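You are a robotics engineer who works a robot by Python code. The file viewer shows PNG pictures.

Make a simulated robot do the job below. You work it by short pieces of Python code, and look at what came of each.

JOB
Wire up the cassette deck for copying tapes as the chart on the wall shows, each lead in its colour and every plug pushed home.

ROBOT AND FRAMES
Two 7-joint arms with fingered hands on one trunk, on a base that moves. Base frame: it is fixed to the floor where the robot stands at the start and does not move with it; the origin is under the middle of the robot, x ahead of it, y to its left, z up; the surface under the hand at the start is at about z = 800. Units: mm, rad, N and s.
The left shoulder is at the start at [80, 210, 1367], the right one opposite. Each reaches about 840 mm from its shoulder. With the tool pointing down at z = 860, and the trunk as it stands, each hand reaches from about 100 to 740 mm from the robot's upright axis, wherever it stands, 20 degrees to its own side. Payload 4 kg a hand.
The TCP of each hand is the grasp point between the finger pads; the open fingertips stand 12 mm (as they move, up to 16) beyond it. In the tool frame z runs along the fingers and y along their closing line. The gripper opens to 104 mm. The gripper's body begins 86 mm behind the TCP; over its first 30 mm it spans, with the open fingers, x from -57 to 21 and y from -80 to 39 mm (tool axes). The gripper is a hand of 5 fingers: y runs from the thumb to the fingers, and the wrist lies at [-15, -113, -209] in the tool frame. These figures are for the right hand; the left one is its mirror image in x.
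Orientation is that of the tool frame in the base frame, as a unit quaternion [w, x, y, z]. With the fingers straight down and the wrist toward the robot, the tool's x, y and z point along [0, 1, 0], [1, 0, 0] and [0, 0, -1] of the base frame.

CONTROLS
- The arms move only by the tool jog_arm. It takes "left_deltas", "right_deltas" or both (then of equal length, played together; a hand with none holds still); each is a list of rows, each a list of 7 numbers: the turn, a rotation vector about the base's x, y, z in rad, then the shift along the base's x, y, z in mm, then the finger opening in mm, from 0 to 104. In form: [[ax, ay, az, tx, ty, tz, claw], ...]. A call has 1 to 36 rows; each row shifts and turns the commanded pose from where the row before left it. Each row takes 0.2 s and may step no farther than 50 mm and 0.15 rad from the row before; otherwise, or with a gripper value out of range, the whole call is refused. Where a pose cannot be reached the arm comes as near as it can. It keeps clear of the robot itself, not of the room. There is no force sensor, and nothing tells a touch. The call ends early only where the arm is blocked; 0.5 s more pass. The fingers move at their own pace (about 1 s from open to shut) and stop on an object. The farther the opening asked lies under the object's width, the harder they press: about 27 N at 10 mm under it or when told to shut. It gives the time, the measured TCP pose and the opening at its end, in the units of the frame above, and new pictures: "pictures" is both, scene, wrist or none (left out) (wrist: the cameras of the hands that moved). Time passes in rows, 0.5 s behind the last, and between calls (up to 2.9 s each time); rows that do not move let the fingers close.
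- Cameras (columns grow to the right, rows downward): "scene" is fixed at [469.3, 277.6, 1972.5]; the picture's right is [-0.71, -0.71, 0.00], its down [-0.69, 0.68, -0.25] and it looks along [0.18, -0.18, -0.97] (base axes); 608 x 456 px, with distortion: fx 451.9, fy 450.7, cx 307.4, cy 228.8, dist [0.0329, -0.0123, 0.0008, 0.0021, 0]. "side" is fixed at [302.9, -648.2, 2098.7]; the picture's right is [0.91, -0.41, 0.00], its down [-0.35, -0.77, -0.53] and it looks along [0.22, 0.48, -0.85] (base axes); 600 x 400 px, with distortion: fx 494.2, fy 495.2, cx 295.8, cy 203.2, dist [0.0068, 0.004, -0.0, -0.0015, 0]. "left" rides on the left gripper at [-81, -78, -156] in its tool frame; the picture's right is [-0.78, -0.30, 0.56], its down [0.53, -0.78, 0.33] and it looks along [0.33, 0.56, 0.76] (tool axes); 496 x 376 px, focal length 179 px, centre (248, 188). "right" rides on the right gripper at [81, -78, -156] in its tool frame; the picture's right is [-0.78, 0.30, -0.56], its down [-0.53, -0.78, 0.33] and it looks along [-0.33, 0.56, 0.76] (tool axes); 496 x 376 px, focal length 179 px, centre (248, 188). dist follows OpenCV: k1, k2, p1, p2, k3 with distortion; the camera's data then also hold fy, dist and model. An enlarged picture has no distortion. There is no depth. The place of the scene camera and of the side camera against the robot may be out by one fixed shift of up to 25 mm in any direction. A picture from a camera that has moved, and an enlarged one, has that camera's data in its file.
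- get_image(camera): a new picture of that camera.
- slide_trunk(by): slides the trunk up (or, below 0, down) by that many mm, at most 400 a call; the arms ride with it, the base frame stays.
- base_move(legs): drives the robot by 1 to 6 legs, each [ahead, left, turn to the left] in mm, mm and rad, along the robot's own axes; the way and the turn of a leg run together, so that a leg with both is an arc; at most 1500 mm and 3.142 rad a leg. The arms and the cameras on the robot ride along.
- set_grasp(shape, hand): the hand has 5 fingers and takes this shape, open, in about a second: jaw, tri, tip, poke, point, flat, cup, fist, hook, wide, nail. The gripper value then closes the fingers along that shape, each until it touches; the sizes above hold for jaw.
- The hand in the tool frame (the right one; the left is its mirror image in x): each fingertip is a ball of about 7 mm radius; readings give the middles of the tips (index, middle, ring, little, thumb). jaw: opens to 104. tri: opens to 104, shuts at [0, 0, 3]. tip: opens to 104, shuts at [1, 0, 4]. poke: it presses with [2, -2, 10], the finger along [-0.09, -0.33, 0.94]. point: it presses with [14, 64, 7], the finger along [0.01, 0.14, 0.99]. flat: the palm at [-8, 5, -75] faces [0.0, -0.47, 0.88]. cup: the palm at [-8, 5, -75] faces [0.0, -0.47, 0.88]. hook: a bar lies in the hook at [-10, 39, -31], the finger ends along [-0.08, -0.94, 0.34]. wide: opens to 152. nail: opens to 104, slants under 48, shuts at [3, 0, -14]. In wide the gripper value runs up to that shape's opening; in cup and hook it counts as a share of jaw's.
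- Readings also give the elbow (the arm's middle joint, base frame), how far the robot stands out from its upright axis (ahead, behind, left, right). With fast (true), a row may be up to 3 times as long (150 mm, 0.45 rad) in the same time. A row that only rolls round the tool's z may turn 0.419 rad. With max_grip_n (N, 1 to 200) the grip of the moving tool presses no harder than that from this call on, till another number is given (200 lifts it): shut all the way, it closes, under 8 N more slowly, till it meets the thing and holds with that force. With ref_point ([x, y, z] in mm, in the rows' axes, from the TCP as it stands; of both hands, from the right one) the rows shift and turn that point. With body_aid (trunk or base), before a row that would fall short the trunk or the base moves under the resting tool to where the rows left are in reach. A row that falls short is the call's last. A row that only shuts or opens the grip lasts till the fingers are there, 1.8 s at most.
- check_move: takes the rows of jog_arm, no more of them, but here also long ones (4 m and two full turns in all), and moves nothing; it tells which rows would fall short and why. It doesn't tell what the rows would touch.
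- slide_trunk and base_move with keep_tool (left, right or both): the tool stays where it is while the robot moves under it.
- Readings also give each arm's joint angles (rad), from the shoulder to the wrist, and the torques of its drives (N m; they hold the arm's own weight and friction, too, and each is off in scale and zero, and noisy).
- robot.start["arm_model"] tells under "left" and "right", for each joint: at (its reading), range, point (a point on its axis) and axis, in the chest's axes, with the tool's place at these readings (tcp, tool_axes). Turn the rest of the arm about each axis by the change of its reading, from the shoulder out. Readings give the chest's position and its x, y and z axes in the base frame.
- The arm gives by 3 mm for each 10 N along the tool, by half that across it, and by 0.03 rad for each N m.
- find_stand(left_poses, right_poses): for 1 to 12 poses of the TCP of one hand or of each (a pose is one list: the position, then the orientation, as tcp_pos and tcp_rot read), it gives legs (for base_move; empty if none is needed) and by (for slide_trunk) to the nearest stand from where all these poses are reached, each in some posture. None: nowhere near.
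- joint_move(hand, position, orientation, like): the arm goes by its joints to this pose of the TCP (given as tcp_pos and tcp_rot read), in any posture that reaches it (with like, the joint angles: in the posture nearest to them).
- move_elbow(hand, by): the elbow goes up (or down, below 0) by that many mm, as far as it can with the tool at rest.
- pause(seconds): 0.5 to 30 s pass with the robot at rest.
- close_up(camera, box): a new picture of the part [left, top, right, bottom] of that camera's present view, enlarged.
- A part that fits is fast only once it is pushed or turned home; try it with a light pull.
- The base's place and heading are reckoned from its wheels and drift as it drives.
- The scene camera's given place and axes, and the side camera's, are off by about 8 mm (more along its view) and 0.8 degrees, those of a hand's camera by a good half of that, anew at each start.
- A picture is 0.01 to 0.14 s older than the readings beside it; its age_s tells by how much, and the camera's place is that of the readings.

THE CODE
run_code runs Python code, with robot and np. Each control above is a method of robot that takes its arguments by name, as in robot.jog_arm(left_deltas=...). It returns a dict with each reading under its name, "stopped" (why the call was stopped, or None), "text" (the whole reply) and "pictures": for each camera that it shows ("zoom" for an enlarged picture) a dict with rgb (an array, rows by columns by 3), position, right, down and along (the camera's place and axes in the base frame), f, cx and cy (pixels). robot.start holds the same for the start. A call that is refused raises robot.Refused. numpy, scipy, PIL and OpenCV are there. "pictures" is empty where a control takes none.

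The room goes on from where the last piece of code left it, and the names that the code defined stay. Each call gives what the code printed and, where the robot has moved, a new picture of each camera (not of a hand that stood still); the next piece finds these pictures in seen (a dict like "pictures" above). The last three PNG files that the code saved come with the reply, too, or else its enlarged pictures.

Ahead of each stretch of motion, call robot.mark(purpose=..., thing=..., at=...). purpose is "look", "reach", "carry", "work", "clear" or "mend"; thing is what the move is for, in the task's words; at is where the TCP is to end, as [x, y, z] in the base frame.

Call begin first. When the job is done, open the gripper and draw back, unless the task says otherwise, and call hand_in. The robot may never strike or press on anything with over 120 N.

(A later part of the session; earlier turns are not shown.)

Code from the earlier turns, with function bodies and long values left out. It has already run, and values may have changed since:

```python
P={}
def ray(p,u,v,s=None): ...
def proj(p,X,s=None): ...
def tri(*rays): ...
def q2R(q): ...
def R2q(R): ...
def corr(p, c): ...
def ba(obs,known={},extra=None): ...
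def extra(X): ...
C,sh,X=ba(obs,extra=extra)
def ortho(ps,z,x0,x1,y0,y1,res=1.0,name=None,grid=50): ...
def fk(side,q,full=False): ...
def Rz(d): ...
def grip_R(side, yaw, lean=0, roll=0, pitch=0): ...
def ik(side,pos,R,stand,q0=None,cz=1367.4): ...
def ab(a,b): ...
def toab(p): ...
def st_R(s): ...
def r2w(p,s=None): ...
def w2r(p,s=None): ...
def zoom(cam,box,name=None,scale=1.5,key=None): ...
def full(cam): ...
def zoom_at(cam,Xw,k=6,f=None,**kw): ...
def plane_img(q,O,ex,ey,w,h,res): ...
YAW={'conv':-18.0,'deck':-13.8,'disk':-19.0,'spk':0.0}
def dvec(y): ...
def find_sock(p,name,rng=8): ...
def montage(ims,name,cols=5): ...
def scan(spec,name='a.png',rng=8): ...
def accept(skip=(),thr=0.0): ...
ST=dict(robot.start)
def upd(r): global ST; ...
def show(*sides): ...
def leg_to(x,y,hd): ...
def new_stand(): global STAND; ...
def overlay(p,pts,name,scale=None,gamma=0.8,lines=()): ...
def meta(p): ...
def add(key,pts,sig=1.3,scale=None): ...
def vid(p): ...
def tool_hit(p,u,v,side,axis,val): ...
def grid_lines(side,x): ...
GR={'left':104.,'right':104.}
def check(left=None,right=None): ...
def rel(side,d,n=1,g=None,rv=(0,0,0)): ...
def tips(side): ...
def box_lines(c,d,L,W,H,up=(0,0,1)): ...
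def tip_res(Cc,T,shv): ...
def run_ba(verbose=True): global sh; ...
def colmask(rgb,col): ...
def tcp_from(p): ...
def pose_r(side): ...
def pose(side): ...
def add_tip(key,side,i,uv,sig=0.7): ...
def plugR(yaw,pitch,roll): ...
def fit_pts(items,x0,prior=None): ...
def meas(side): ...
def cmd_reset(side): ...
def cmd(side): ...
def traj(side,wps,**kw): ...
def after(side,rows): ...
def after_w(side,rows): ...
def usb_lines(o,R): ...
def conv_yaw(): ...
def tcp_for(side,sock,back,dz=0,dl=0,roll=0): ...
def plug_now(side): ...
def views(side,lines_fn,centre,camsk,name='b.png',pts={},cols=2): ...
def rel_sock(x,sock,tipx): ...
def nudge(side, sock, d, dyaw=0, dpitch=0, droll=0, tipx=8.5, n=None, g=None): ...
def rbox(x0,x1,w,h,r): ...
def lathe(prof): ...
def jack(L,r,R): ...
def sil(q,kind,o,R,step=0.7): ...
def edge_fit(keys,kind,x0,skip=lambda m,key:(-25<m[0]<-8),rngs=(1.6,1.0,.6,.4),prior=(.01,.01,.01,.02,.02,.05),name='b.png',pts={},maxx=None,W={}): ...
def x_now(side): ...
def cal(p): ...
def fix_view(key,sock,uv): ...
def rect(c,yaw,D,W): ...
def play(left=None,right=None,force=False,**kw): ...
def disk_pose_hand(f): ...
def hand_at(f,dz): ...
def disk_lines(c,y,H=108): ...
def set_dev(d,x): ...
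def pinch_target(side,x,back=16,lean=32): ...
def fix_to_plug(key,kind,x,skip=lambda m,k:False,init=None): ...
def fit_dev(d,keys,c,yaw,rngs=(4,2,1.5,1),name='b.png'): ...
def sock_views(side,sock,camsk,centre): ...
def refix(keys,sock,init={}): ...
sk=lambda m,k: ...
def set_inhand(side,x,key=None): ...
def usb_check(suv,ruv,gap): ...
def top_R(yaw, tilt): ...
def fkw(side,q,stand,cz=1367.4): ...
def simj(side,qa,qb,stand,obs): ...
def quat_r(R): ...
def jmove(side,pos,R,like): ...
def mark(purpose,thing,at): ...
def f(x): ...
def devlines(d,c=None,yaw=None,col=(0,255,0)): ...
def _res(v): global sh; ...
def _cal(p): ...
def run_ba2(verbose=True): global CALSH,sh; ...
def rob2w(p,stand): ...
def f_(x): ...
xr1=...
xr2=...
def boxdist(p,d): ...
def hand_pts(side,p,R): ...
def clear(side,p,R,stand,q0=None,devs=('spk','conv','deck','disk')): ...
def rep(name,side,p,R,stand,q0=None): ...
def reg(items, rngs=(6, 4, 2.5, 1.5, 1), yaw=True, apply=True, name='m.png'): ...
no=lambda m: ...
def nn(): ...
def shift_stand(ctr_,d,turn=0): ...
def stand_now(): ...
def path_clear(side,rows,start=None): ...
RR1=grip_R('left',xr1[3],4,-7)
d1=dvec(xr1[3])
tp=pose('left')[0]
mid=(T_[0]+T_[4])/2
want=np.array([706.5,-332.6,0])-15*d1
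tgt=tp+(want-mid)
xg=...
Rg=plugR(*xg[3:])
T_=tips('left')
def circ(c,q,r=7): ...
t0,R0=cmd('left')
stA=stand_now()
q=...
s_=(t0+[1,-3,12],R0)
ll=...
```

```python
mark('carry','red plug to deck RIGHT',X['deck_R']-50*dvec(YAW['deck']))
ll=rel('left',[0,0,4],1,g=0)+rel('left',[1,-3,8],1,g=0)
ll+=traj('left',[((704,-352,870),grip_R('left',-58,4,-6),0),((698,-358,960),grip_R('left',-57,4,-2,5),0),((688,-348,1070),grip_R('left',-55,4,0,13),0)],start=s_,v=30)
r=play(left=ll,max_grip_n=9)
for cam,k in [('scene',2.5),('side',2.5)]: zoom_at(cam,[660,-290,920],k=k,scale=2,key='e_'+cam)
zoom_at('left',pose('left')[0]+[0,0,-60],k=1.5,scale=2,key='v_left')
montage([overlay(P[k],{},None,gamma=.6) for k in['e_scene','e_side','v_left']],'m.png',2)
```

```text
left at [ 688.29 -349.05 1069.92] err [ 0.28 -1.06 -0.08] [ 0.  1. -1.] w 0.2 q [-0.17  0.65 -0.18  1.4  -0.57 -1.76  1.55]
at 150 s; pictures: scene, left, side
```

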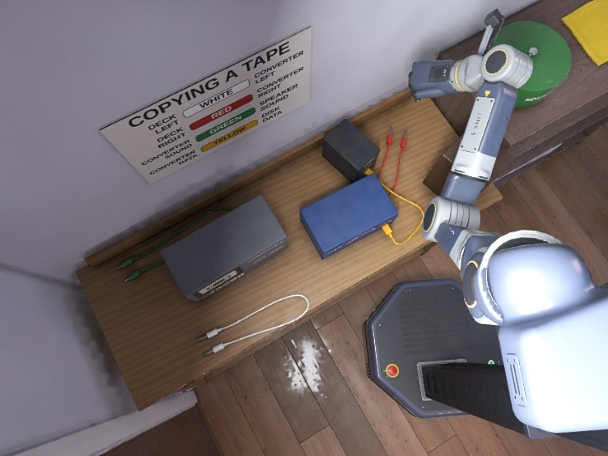

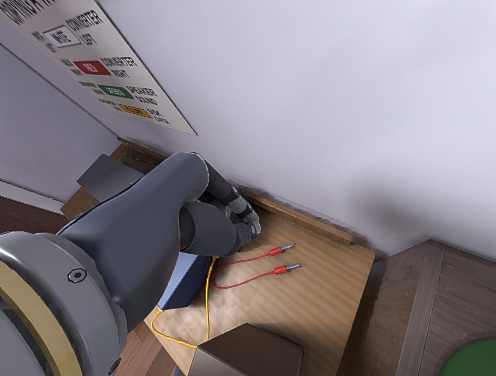

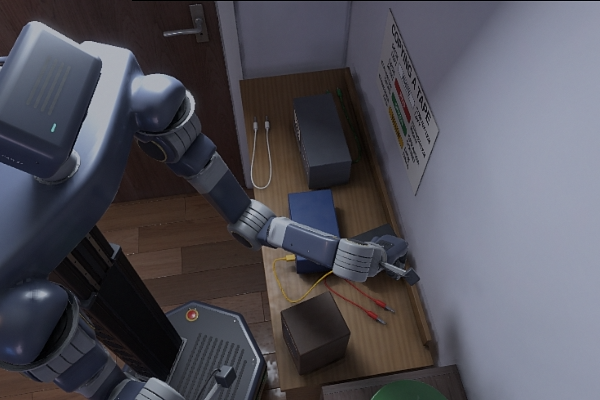

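View /workdir/runs/start0/m.png

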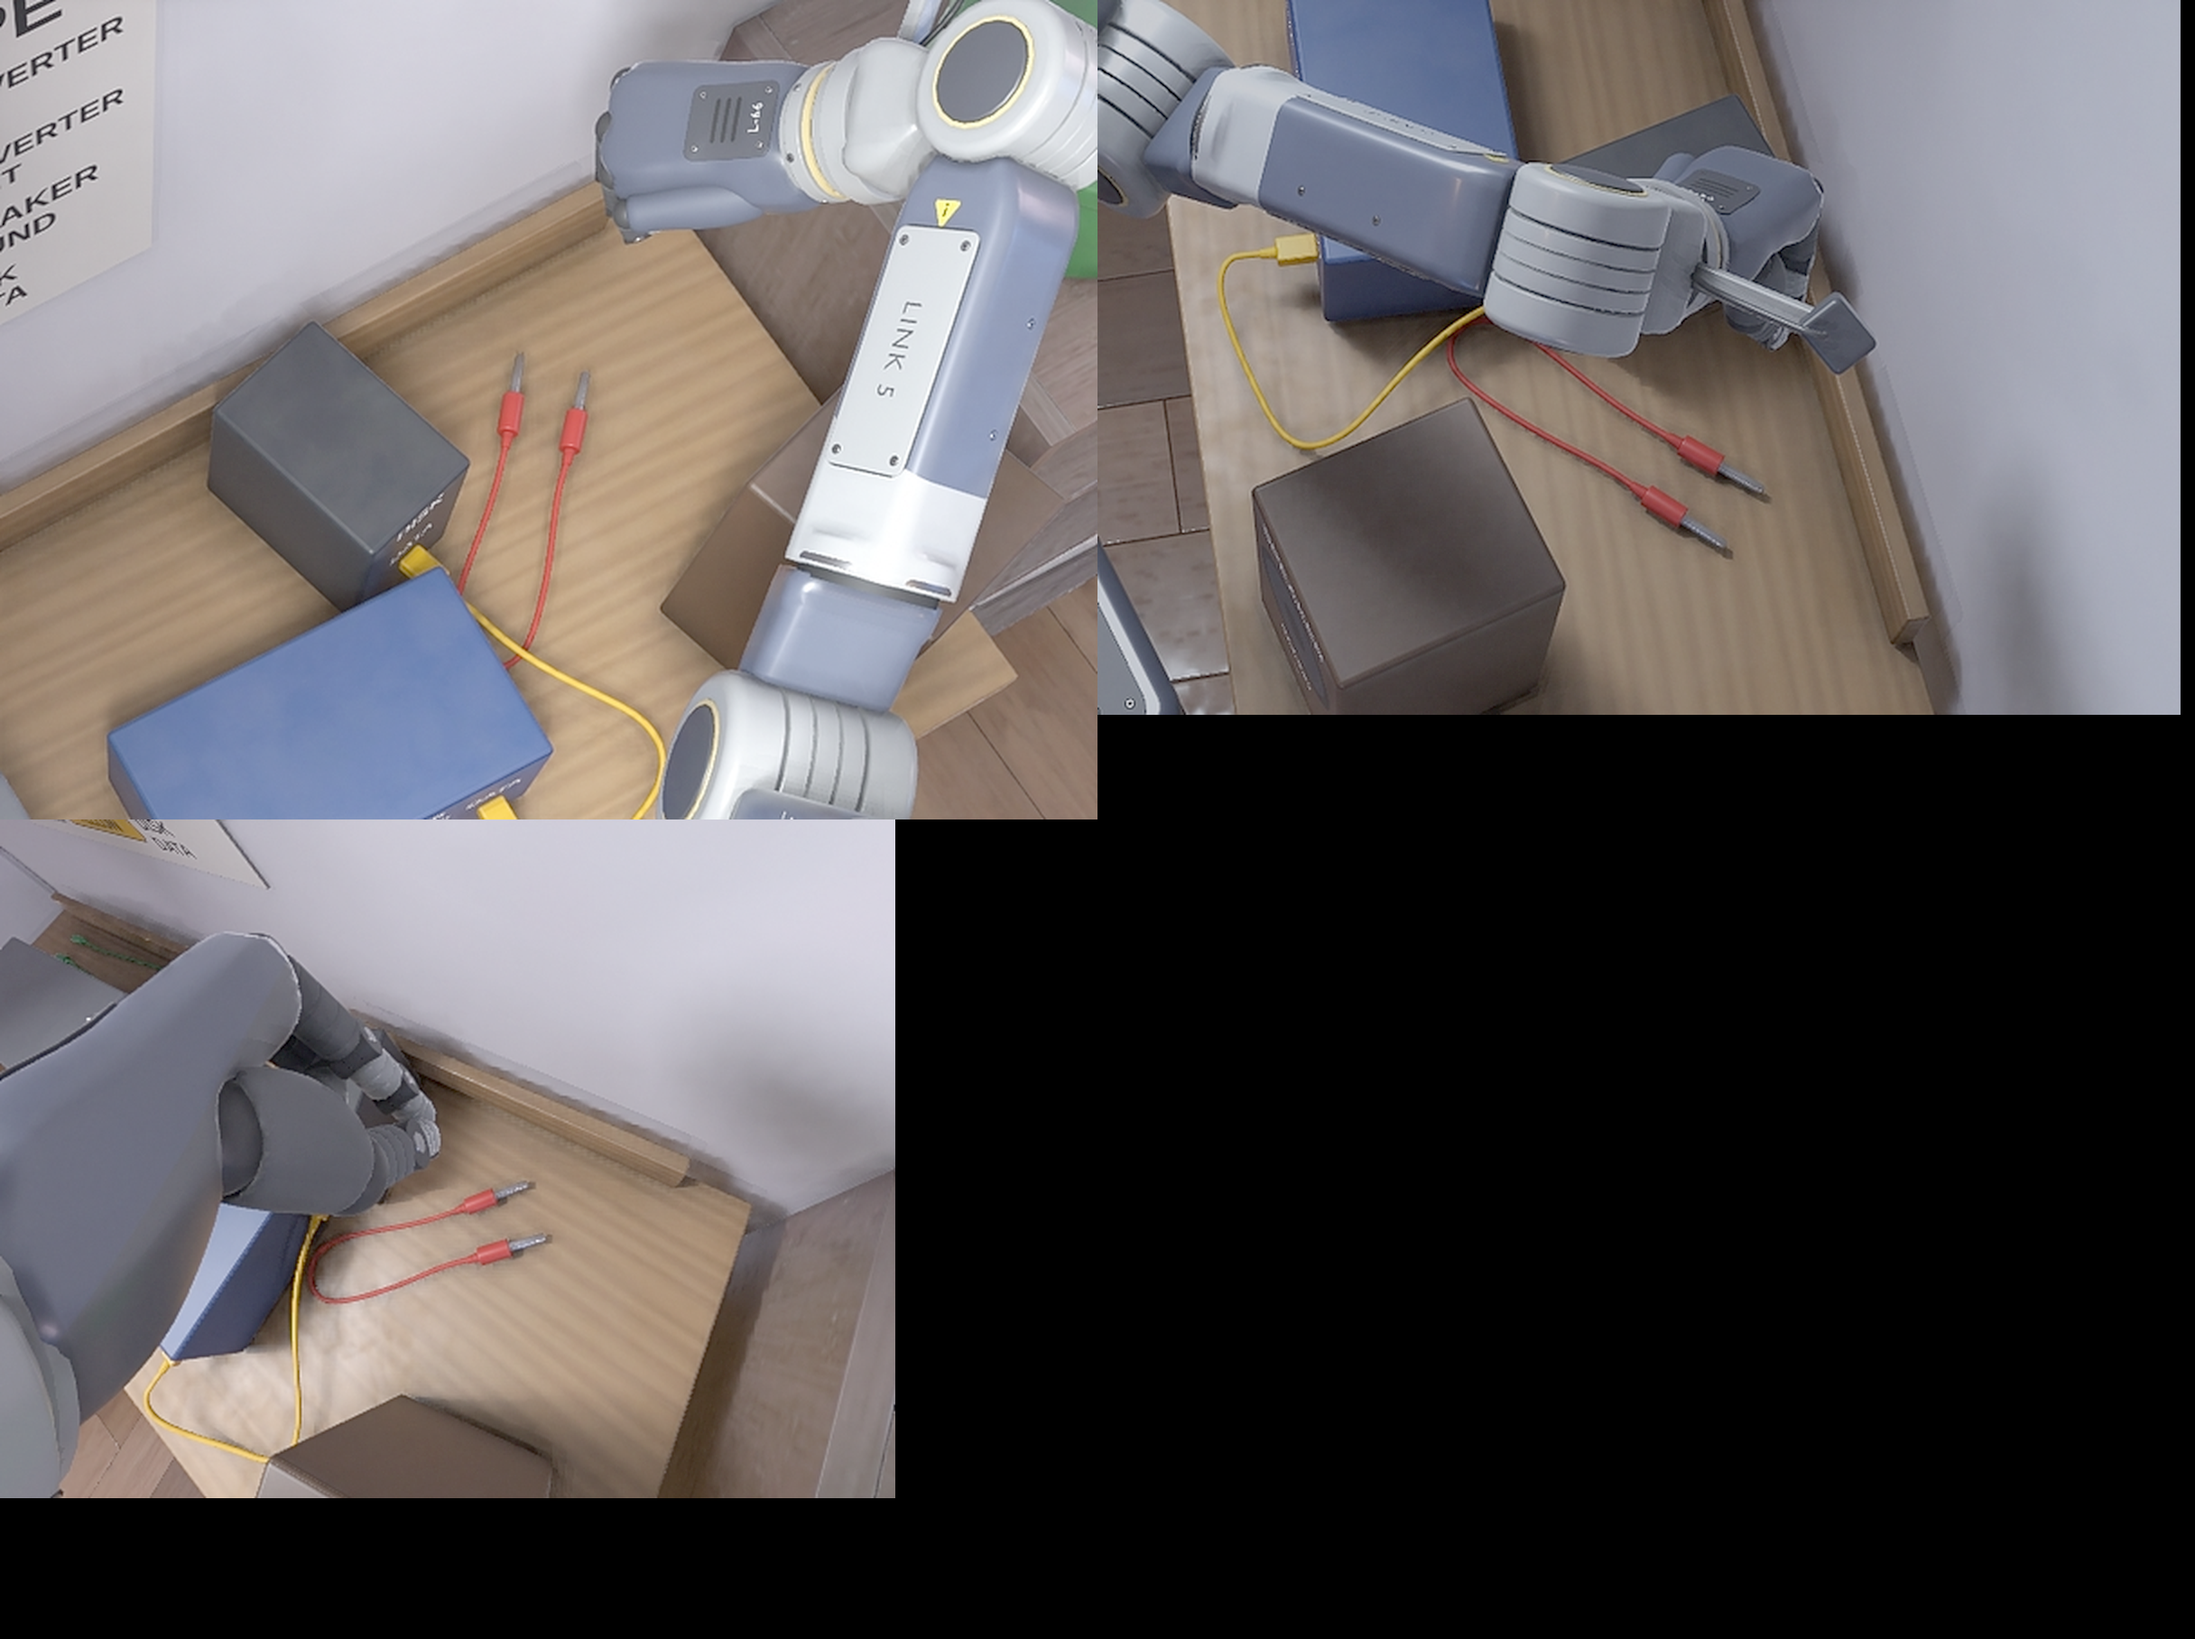

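```python
for cam in['scene','side']: zoom_at(cam,[685,-340,808],k=6,scale=2,key='p_'+cam)
print(xr1,xr2)
xr1n=edge_fit(['p_scene','p_side'],'big',xr1+[2,-2,0,0,0,0],skip=lambda m,k:m[0]<-30,rngs=(5,3,2,1,.6),prior=(.01,.01,.01,.01,1,10),name=None)
xr2n=edge_fit(['p_scene','p_side'],'big',xr2,skip=lambda m,k:m[0]<-30,rngs=(5,3,2,1,.6),prior=(.01,.01,.01,.01,1,10),name=None)
print(Rz(-xr1[3])@(xr1n[:3]-xr1[:3]))
def arm_frames(side,q,stand):
    Rb=Rz(stand[2]); o=np.array([stand[0],stand[1],1367.4])+Rb@np.array([3.2,0,0]); p,R,pts,ax=fk(side,q,True)
    return [Rb@x+o for x in pts],[Rb@a for a in ax]
def wrist_lines(pts,ax,Rw=37,Hw=44,bw=36,bt=34):
    w=pts[5]; a=ax[5]; fa=pts[4]-w; fa/=np.linalg.norm(fa); u=np.cross(a,fa); t=np.linspace(0,2*np.pi,37); L=[]
    for s in(1,-1): L.append(w+s*Hw*a+Rw*(np.outer(np.cos(t),fa)+np.outer(np.sin(t),u)))
    for s in(1,-1):
        for s2 in(1,-1): L.append(np.array([w+fa*k+s*bw*a+s2*bt*u for k in np.linspace(30,200,18)]))
    return L
pts,ax=arm_frames('left',np.array(ST['left_joint angles']),stand_now()); print(ST['chest position'])
montage([overlay(P[k],{},None,gamma=.6,lines=[(l,(0,255,0)) for l in wrist_lines(pts,ax)]) for k in['e_scene','e_side']],'m.png',2)
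```

```text
[ 707.29 -332.97  807.    -56.31   -0.02   -0.  ] [ 670.27 -354.89  806.67  -59.27    0.04   -0.  ]
  p_scene 169 med|e| 0.12;  p_side 193 med|e| 0.03;
fit [ 706.89 -335.15  806.94  -56.01   -0.06   -0.  ]
  p_scene 169 med|e| 0.11;  p_side 192 med|e| 0.03;
fit [ 670.31 -354.86  806.64  -59.21   -0.03   -0.  ]
[ 1.59 -1.54 -0.06]
[122.9, -108.5, 1366.9]
at 150 s; pictures: none, as the robot has not moved
```

View /workdir/runs/start0/m.png

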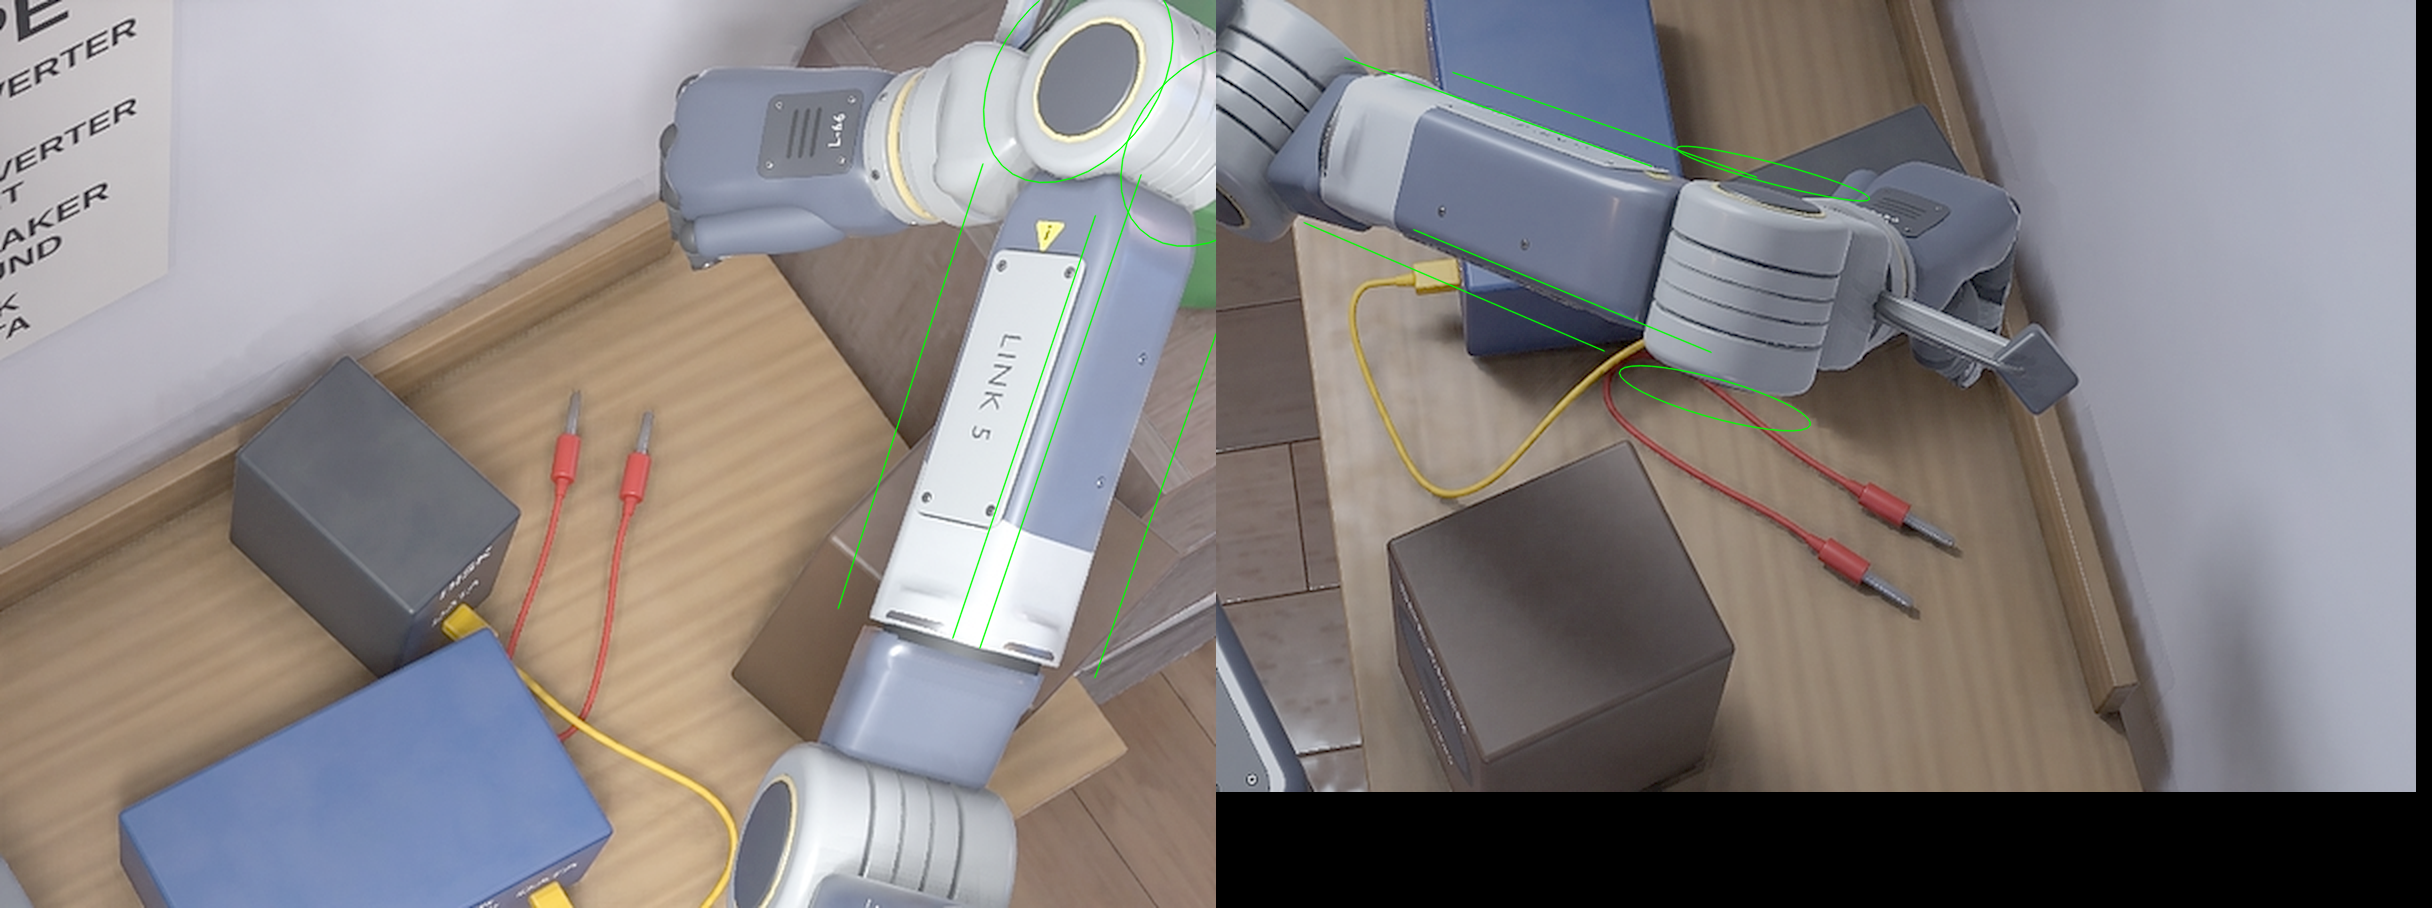

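```python
xr1=xr1n; xr2=xr2n; d1=dvec(xr1[3])
def wrist_clear(side,q,stand,dev):
    pts,ax=arm_frames(side,q,stand); L=np.vstack(wrist_lines(pts,ax,33,35,28,28)); return min(boxdist(p,dev) for p in L)
qn=np.array([-0.11,0.62,-0.12,0.63,-0.49,-1.2,1.71])
for lean,roll in[(4,-7),(0,0),(0,-3),(4,-3),(6,-5),(8,-5),(4,0)]:
    R_=grip_R('left',xr1[3],lean,roll); g_=xr1[:3]-16*d1-R_@np.array([-3,0,-14.])
    q_=ik('left',g_,R_,stA,q0=qn)[0]; print(lean,roll,g_,q_,'wrist clear %.0f'%wrist_clear('left',q_,stA,'spk'),{k:round(v) for k,v in clear('left',g_,R_,stA,qn)[2].items() if v<60})
mark('mend','red plug (slipped from the pinch)',xr1[:3]-16*d1)
r=upd(robot.set_grasp(shape='nail',hand='left')); GR['left']=104.; cmd_reset('left')
t_,R_=pose('left'); print([R_.T@(p-t_) for p in tips('left')],ST['left_gripper_width'])
```

```text
4 -7 [ 695.38 -321.18  792.87] [-0.23  0.68  0.2   0.46 -0.72 -1.08  1.74] wrist clear 15 {'spk': 5, 'disk': 19}
0 0 [ 696.27 -319.39  792.94] [-0.25  0.78  0.12  0.25 -0.83 -1.11  1.88] wrist clear 7 {'spk': -3, 'disk': 26}
0 -3 [ 695.66 -319.8   792.96] [-0.23  0.76  0.14  0.3  -0.78 -1.11  1.81] wrist clear 15 {'spk': 4, 'disk': 25}
4 -3 [ 696.2  -320.63  792.79] [-0.26  0.68  0.21  0.42 -0.82 -1.08  1.81] wrist clear 6 {'spk': -4, 'disk': 22}
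6 -5 [ 696.06 -321.32  792.76] [-0.26  0.65  0.23  0.49 -0.78 -1.06  1.78] wrist clear 6 {'spk': -3, 'disk': 19}
8 -5 [ 696.34 -321.73  792.72] [-0.26  0.62  0.22  0.54 -0.77 -1.04  1.8 ] wrist clear 2 {'spk': -7, 'disk': 17}
4 0 [ 696.82 -320.21  792.77] [-0.28  0.7   0.2   0.38 -0.89 -1.08  1.88] wrist clear -0 {'spk': -10, 'disk': 24}
[array([-0.4, 54.4,  4. ]), array([  7.3,  -3.1, -48.4]), array([ 24.5,  -5.9, -58.6]), array([ 37.4,  -7.4, -65.6]), array([  0.2, -56.9,   2. ])] 95.1
at 151 s; pictures: scene, left, side
```

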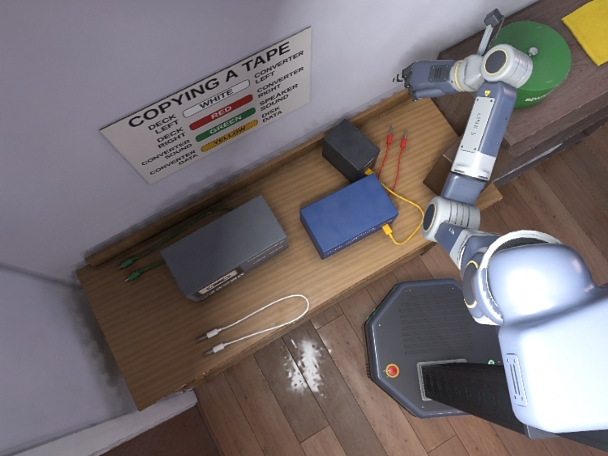

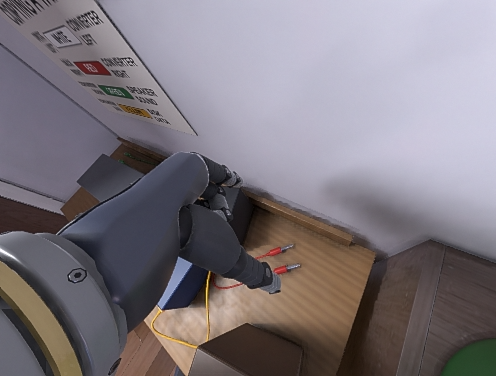

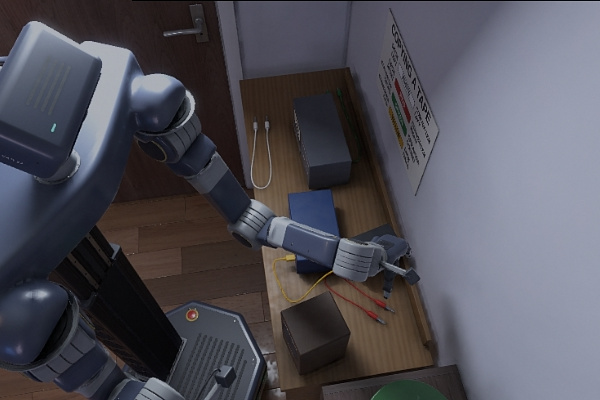

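```python
RN=grip_R('left',xr1[3],0,-4)
gN=xr1[:3]-16*d1-RN@np.array([-3,0,-14.])+[-1.3,-2.0,0]
pre=gN+[0,0,30]
ll=traj('left',[(gN+[0,-6,150],grip_R('left',-56,4,-4),40),(pre+[0,0,25],RN,26),(pre,RN,26)])
path_clear('left',ll)
r=play(left=ll,blend=0)
t_,R_=pose('left'); T_=tips('left'); print([R_.T@(p-t_) for p in T_],T_[0],T_[4])
zoom_at('left',xr1[:3]-12*d1+[0,0,15],k=4,scale=2,key='v_left')
fix_to_plug('v_left','big',xr1,skip=lambda m,k:m[0]<-12)
zoom_at('scene',[680,-325,860],k=5,scale=2,key='v_scene'); zoom_at('side',[650,-345,900],k=4,scale=2,key='v_side')
montage([overlay(P[k],{},None,gamma=.6,lines=[(circ(T_[i],cal(P[k])),(0,255,0)) for i in(0,4)]) for k in['v_left','v_scene','v_side']],'m.png',2)
```

```text
clearance {'spk': 26, 'disk': 27, 'wall': 57} q [-0.47  0.8   1.02  0.52 -1.39 -1.06  1.59]
left at [ 693.16 -319.84  822.36] err [-0.97  2.11 -0.62] [-3.  1. -3.] w 28.9 q [-0.15  0.67 -0.14  0.58 -0.51 -1.27  1.73]
[array([ -2.2,  20.9, -14.3]), array([  7.5,  -2.7, -47.8]), array([ 24.9,  -8.1, -55.2]), array([ 36. ,  -8.8, -61.6]), array([ -2.2, -22.3, -14.8])] [ 712.72 -309.32  835.27] [ 676.98 -333.32  838.91]
  v_left 129 med|e| 0.01;
fit [ 706.2  -334.88  805.88  -56.33    0.28    0.04]
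v_left fix [ 0.69 -0.27  1.06]
at 153 s; pictures: scene, left, side
```

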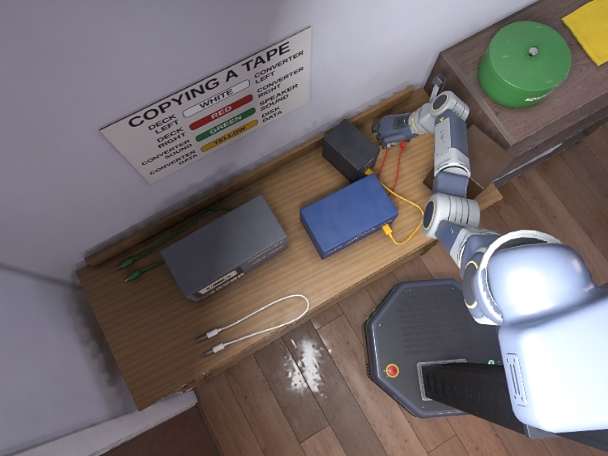

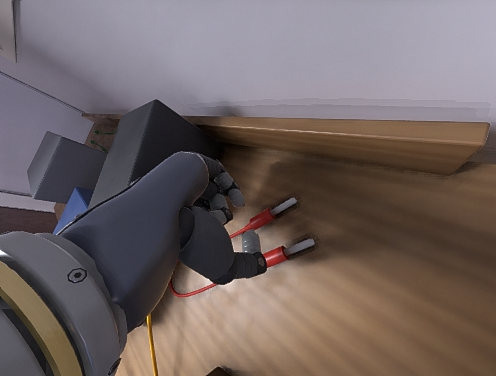

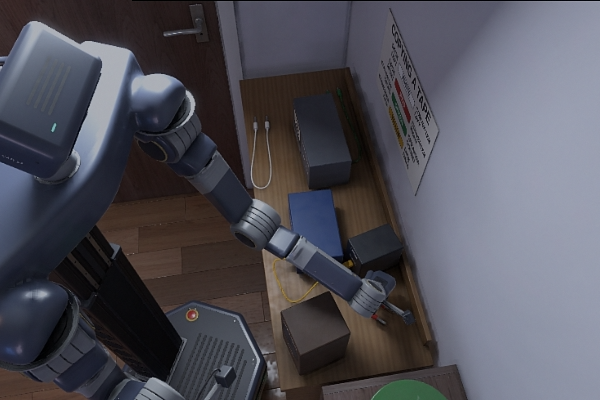

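View /workdir/runs/start0/m.png

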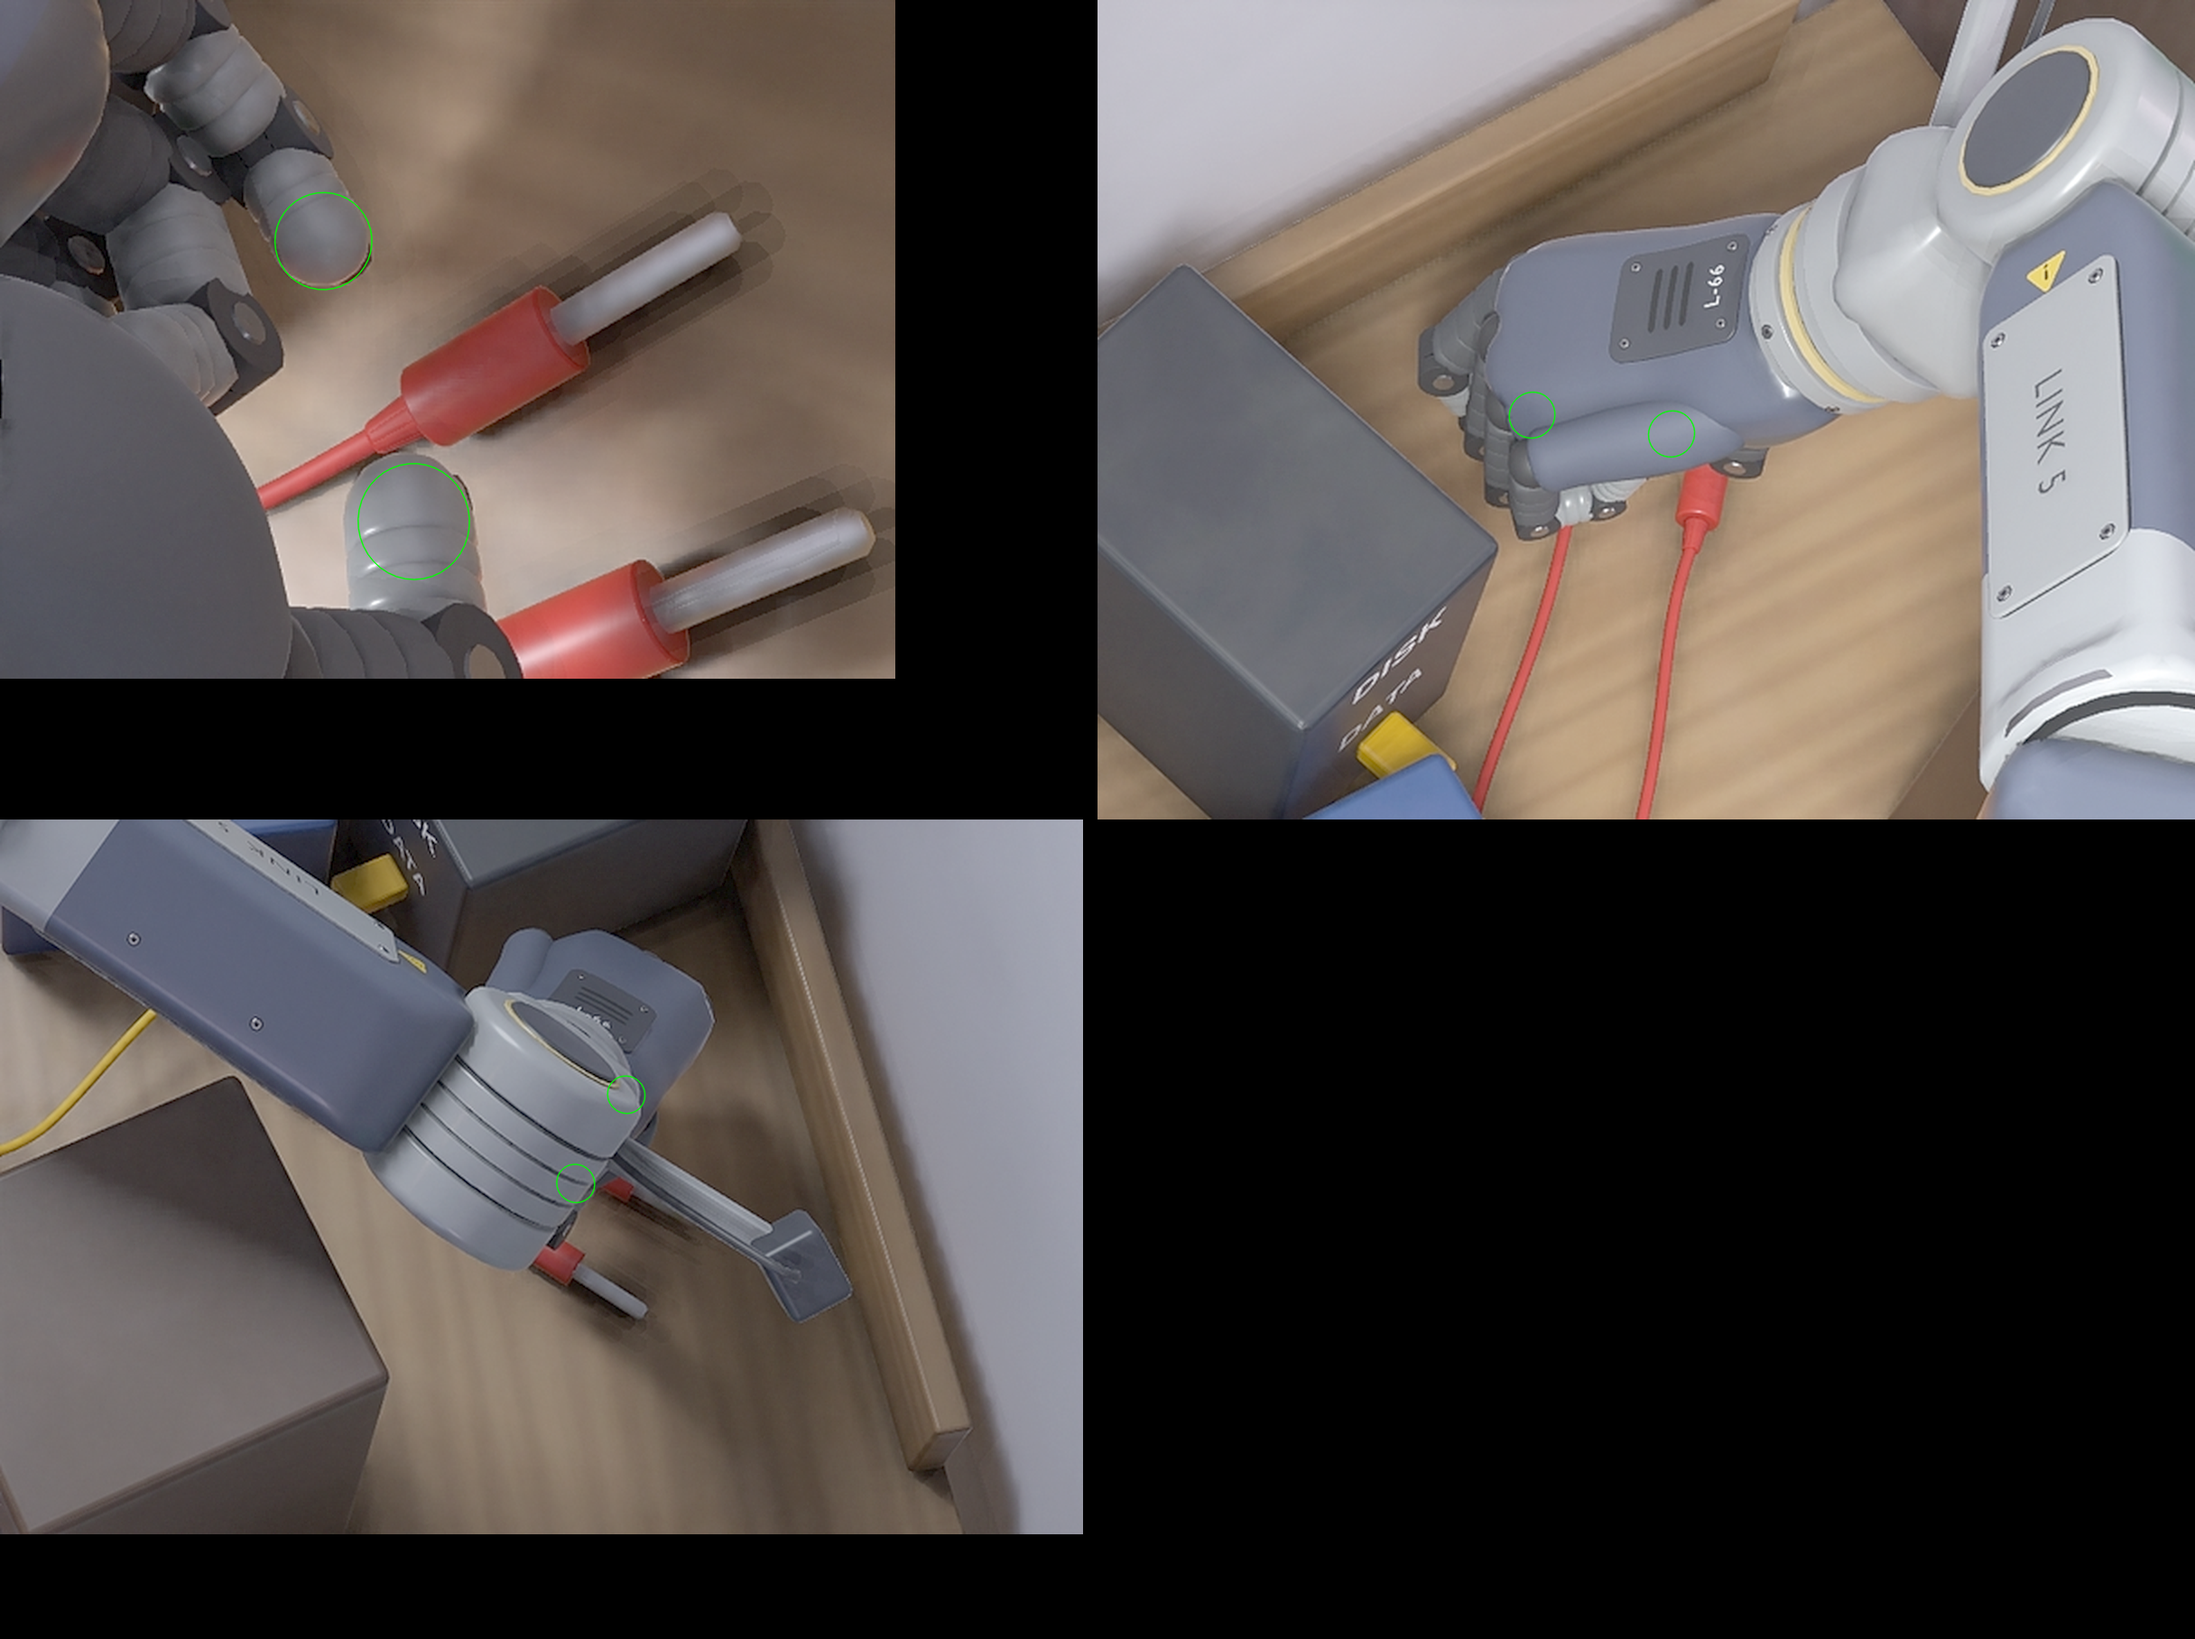

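```python
zoom_at('left',T_[4]+R_@np.array([0,-12,-4.]),k=4,scale=2,key='v_left2')
overlay(P['v_left2'],{},'m.png',gamma=.6,lines=[(circ(T_[i],cal(P['v_left2'])),(0,255,0)) for i in(0,4)])
k_=2432/2213
def on_tool_x(key,uv,xx,s=2):
    q=dict(cal(P[key])); q['scale']=s; o,d=ray(q,*uv); ol=R_.T@(o-t_); dl=R_.T@d; return ol+dl*(xx-ol[0])/dl[0]
P['v_left'].pop('fix',None)
print('IP from left cam',on_tool_x('v_left',(487*k_,665*k_),-12.5))
print('index DIP',on_tool_x('v_left',(312*k_,117*k_),-11))
print('R2 in tool',R_.T@(xr2[:3]-t_), R_.T@(xr2[:3]-26*dvec(xr2[3])-t_))
```

```text
IP from left cam [-12.5  -44.98 -28.5 ]
index DIP [-11.    33.12 -22.64]
R2 in tool [-16.28 -37.46  18.7 ] [  9.68 -36.06  18.53]
at 153 s; pictures: m.png
```

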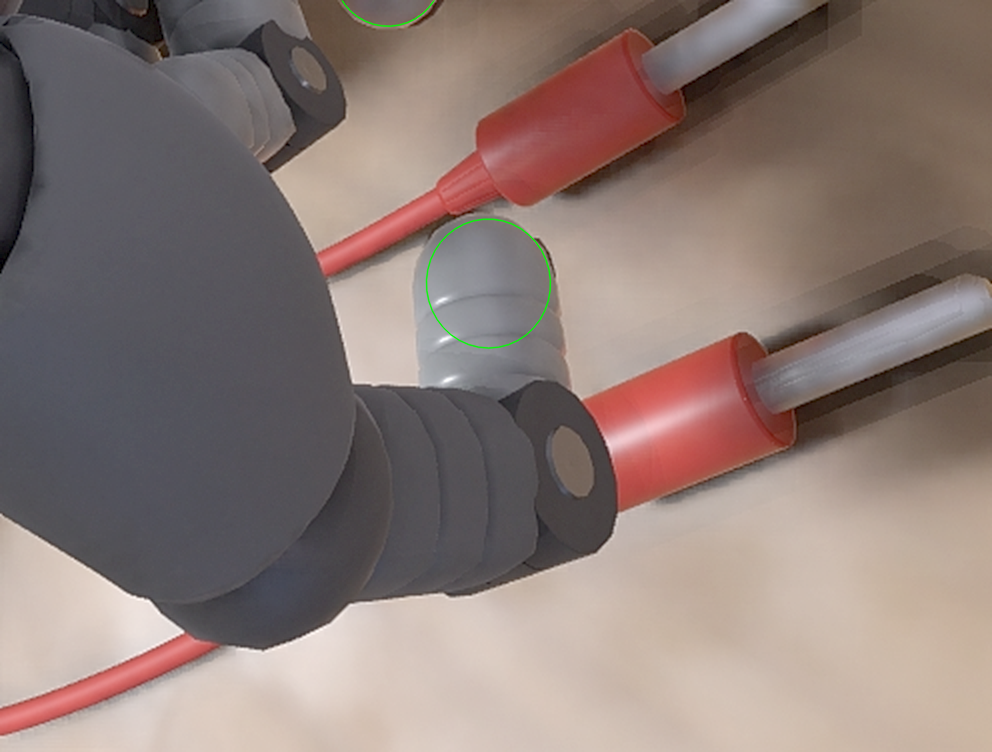

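View /workdir/runs/start0/m.png

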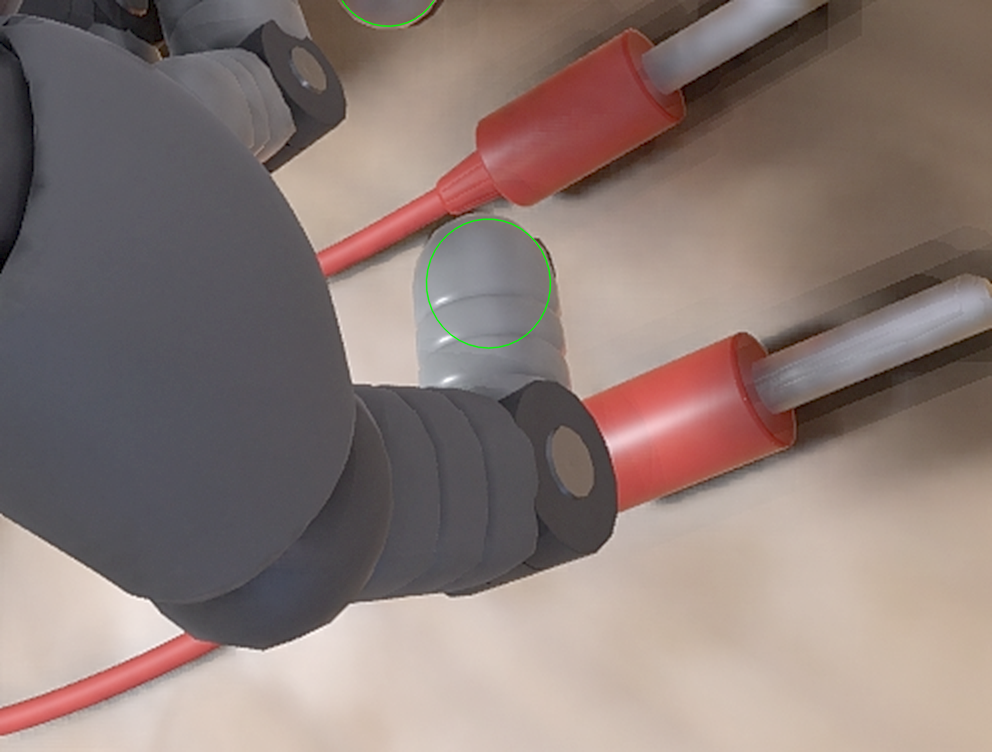

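```python
lft=np.array([-d1[1],d1[0],0])
def go_mid(side,want,R,g,v=10,z=None,via=None):
    T_=tips(side); mid=(T_[0]+T_[4])/2; d=np.array(want)-mid
    if z is not None: d[2]=z-pose(side)[0][2]
    t=cmd(side)[0]+d
    return traj(side,([(t+via,R,g)] if via is not None else [])+[(t,R,g)],v=v)
want=np.array([706.0,-336.0,0])-16*d1+0.5*lft
r=play(left=go_mid('left',want,RN,19,z=803.5,via=np.array([0,0,8.])),blend=0)
t_,R_=pose('left'); T_=tips('left'); print([R_.T@(p-t_) for p in(T_[0],T_[4])],T_[0],T_[4],'mid-want',Rz(-xr1[3])@((T_[0]+T_[4])/2-want))
zoom_at('left',xr1[:3]-12*d1+[0,0,5],k=4,scale=2,key='v_left')
xx=edge_fit(['v_left'],'big',np.r_[706,-336,807.5,xr1[3],0,0],skip=lambda m,k:m[0]<-10,prior=(.01,.01,3,.1,3,3),name=None)
for i in(0,4): print(Rz(-xr1[3])@(T_[i]-xx[:3]))
overlay(P['v_left'],{},'m.png',gamma=.6,lines=[(circ(T_[i],cal(P['v_left'])),(0,255,0)) for i in(0,4)]);
```

```text
left at [ 696.22 -321.7   804.84] err [-0.54  1.38  0.89] [-3.  0. -3.] w 19.4 q [-0.16  0.72 -0.14  0.43 -0.52 -1.19  1.78]
[array([ -2.2,  15.5, -13.9]), array([ -2.4, -17.2, -15.2])] [ 711.3  -312.73  818.25] [ 684.39 -331.    821.87] mid-want [ -0.28   0.64 820.06]
  v_left 116 med|e| 0.03;
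fit [ 706.16 -334.3   807.5   -56.42    0.     -0.  ]
[-15.    16.32  10.74]
[-14.9  -16.21  14.36]
at 155 s; pictures: scene, left, side, m.png
```

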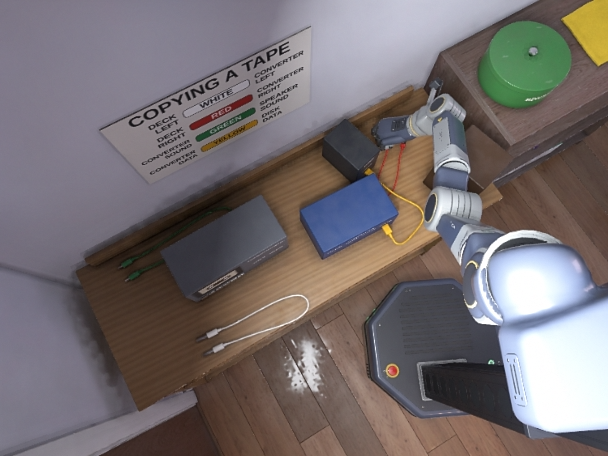

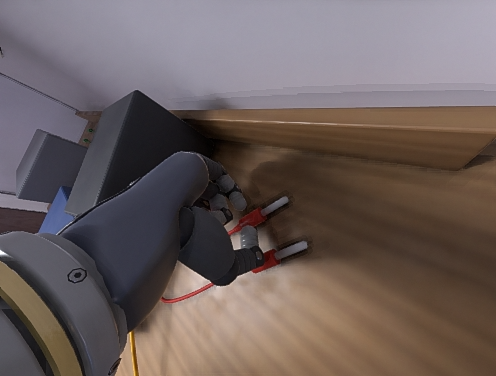

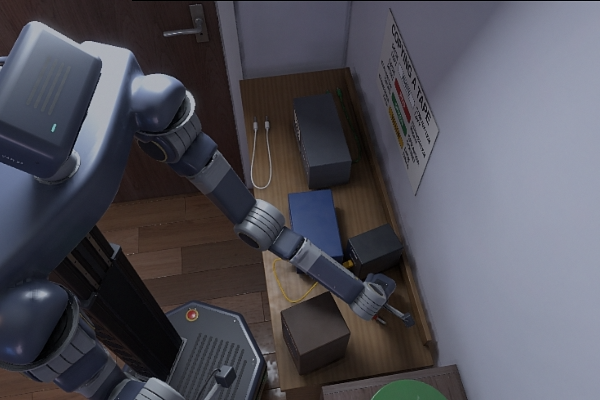

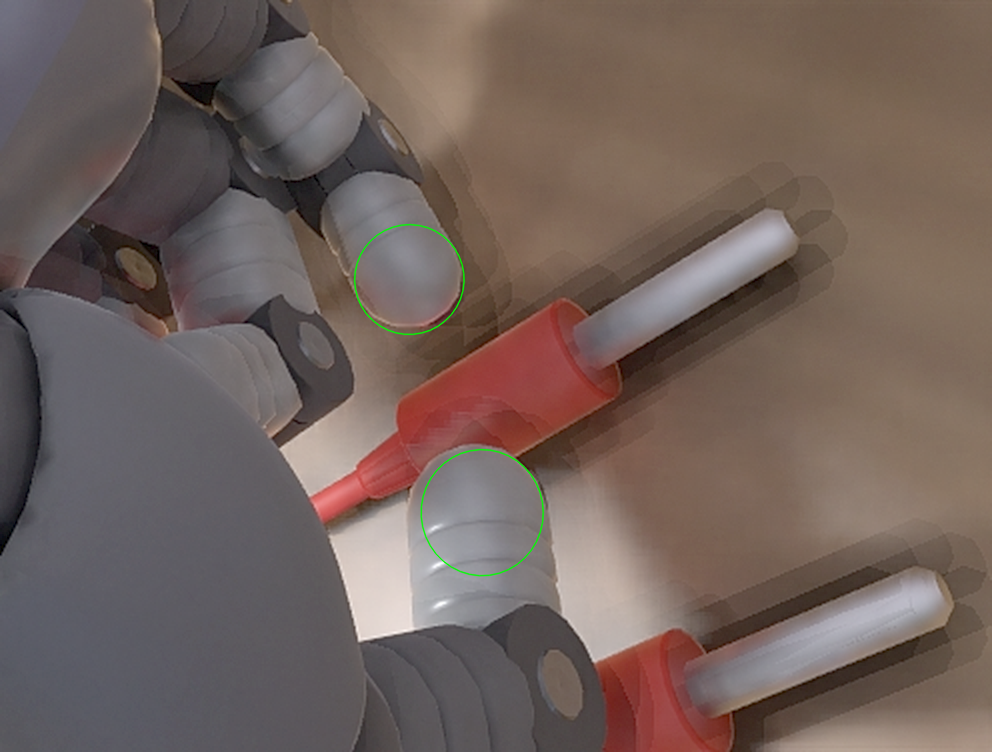

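View /workdir/runs/start0/m.png

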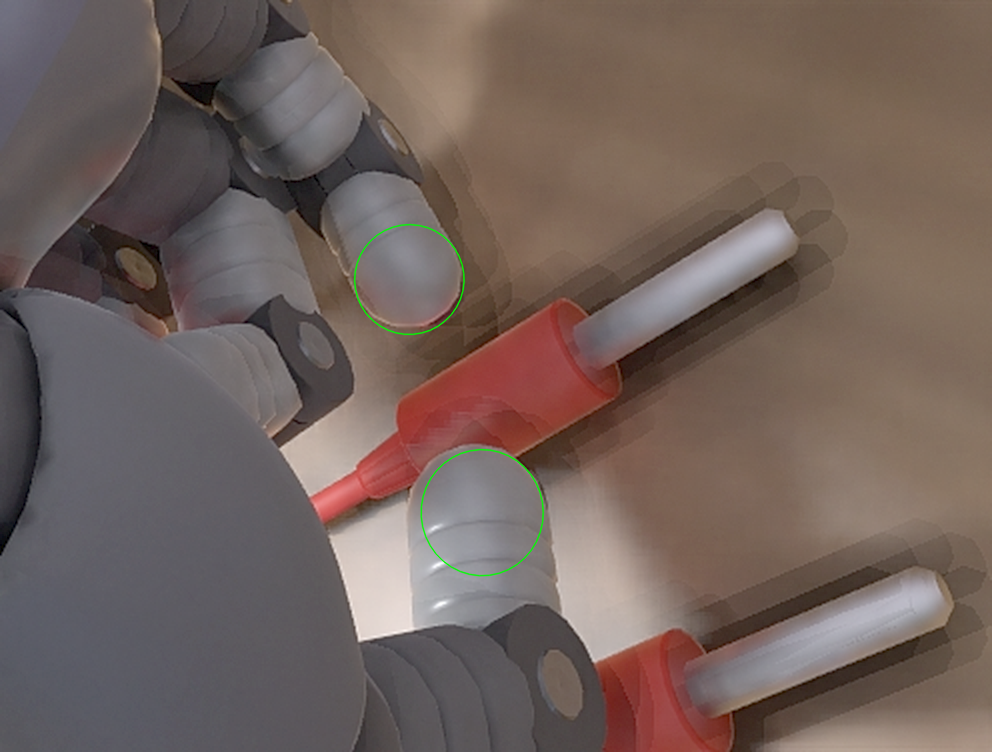

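```python
tq0=np.array(ST['left_joint torques'])
RN=grip_R('left',xr1[3],0,-3); t0,_=cmd('left')
ll=traj('left',[(t0+[0,0,-12.8]-1.5*d1-0.4*lft,RN,20)],n=3)
r=play(left=ll,blend=0); T_=tips('left'); print(T_[0],T_[4],np.array(ST['left_joint torques'])-tq0)
zoom_at('left',xr1[:3]-12*d1+[0,0,3],k=4.5,scale=2,key='v_left'); im1=overlay(P['v_left'],{},None,gamma=.6)
xx=edge_fit(['v_left'],'big',np.r_[706,-335,807.5,xr1[3],0,0],skip=lambda m,k:m[0]<-10,prior=(.01,.01,.01,.1,3,3),name=None)
for i in(0,4): print(Rz(-xr1[3])@(T_[i]-xx[:3]))
montage([im1],'m.png')
```

```text
left at [ 696.11 -322.82  799.17] err [ 0.49 -0.77  8.01] [-8.  3. -6.] w 19.5 q [-0.17  0.75 -0.15  0.35 -0.53 -1.15  1.82]
[ 713.45 -315.12  812.31] [ 683.56 -331.92  815.36] [-0.76 -5.62  0.89 -4.24  1.11  0.41 -0.11]
  v_left 119 med|e| 0.04;
fit [ 706.63 -334.89  807.73  -56.43    0.01   -0.  ]
[-12.58  16.7    4.58]
[-15.36 -17.46   7.63]
at 155 s; pictures: scene, left, side, m.png
```

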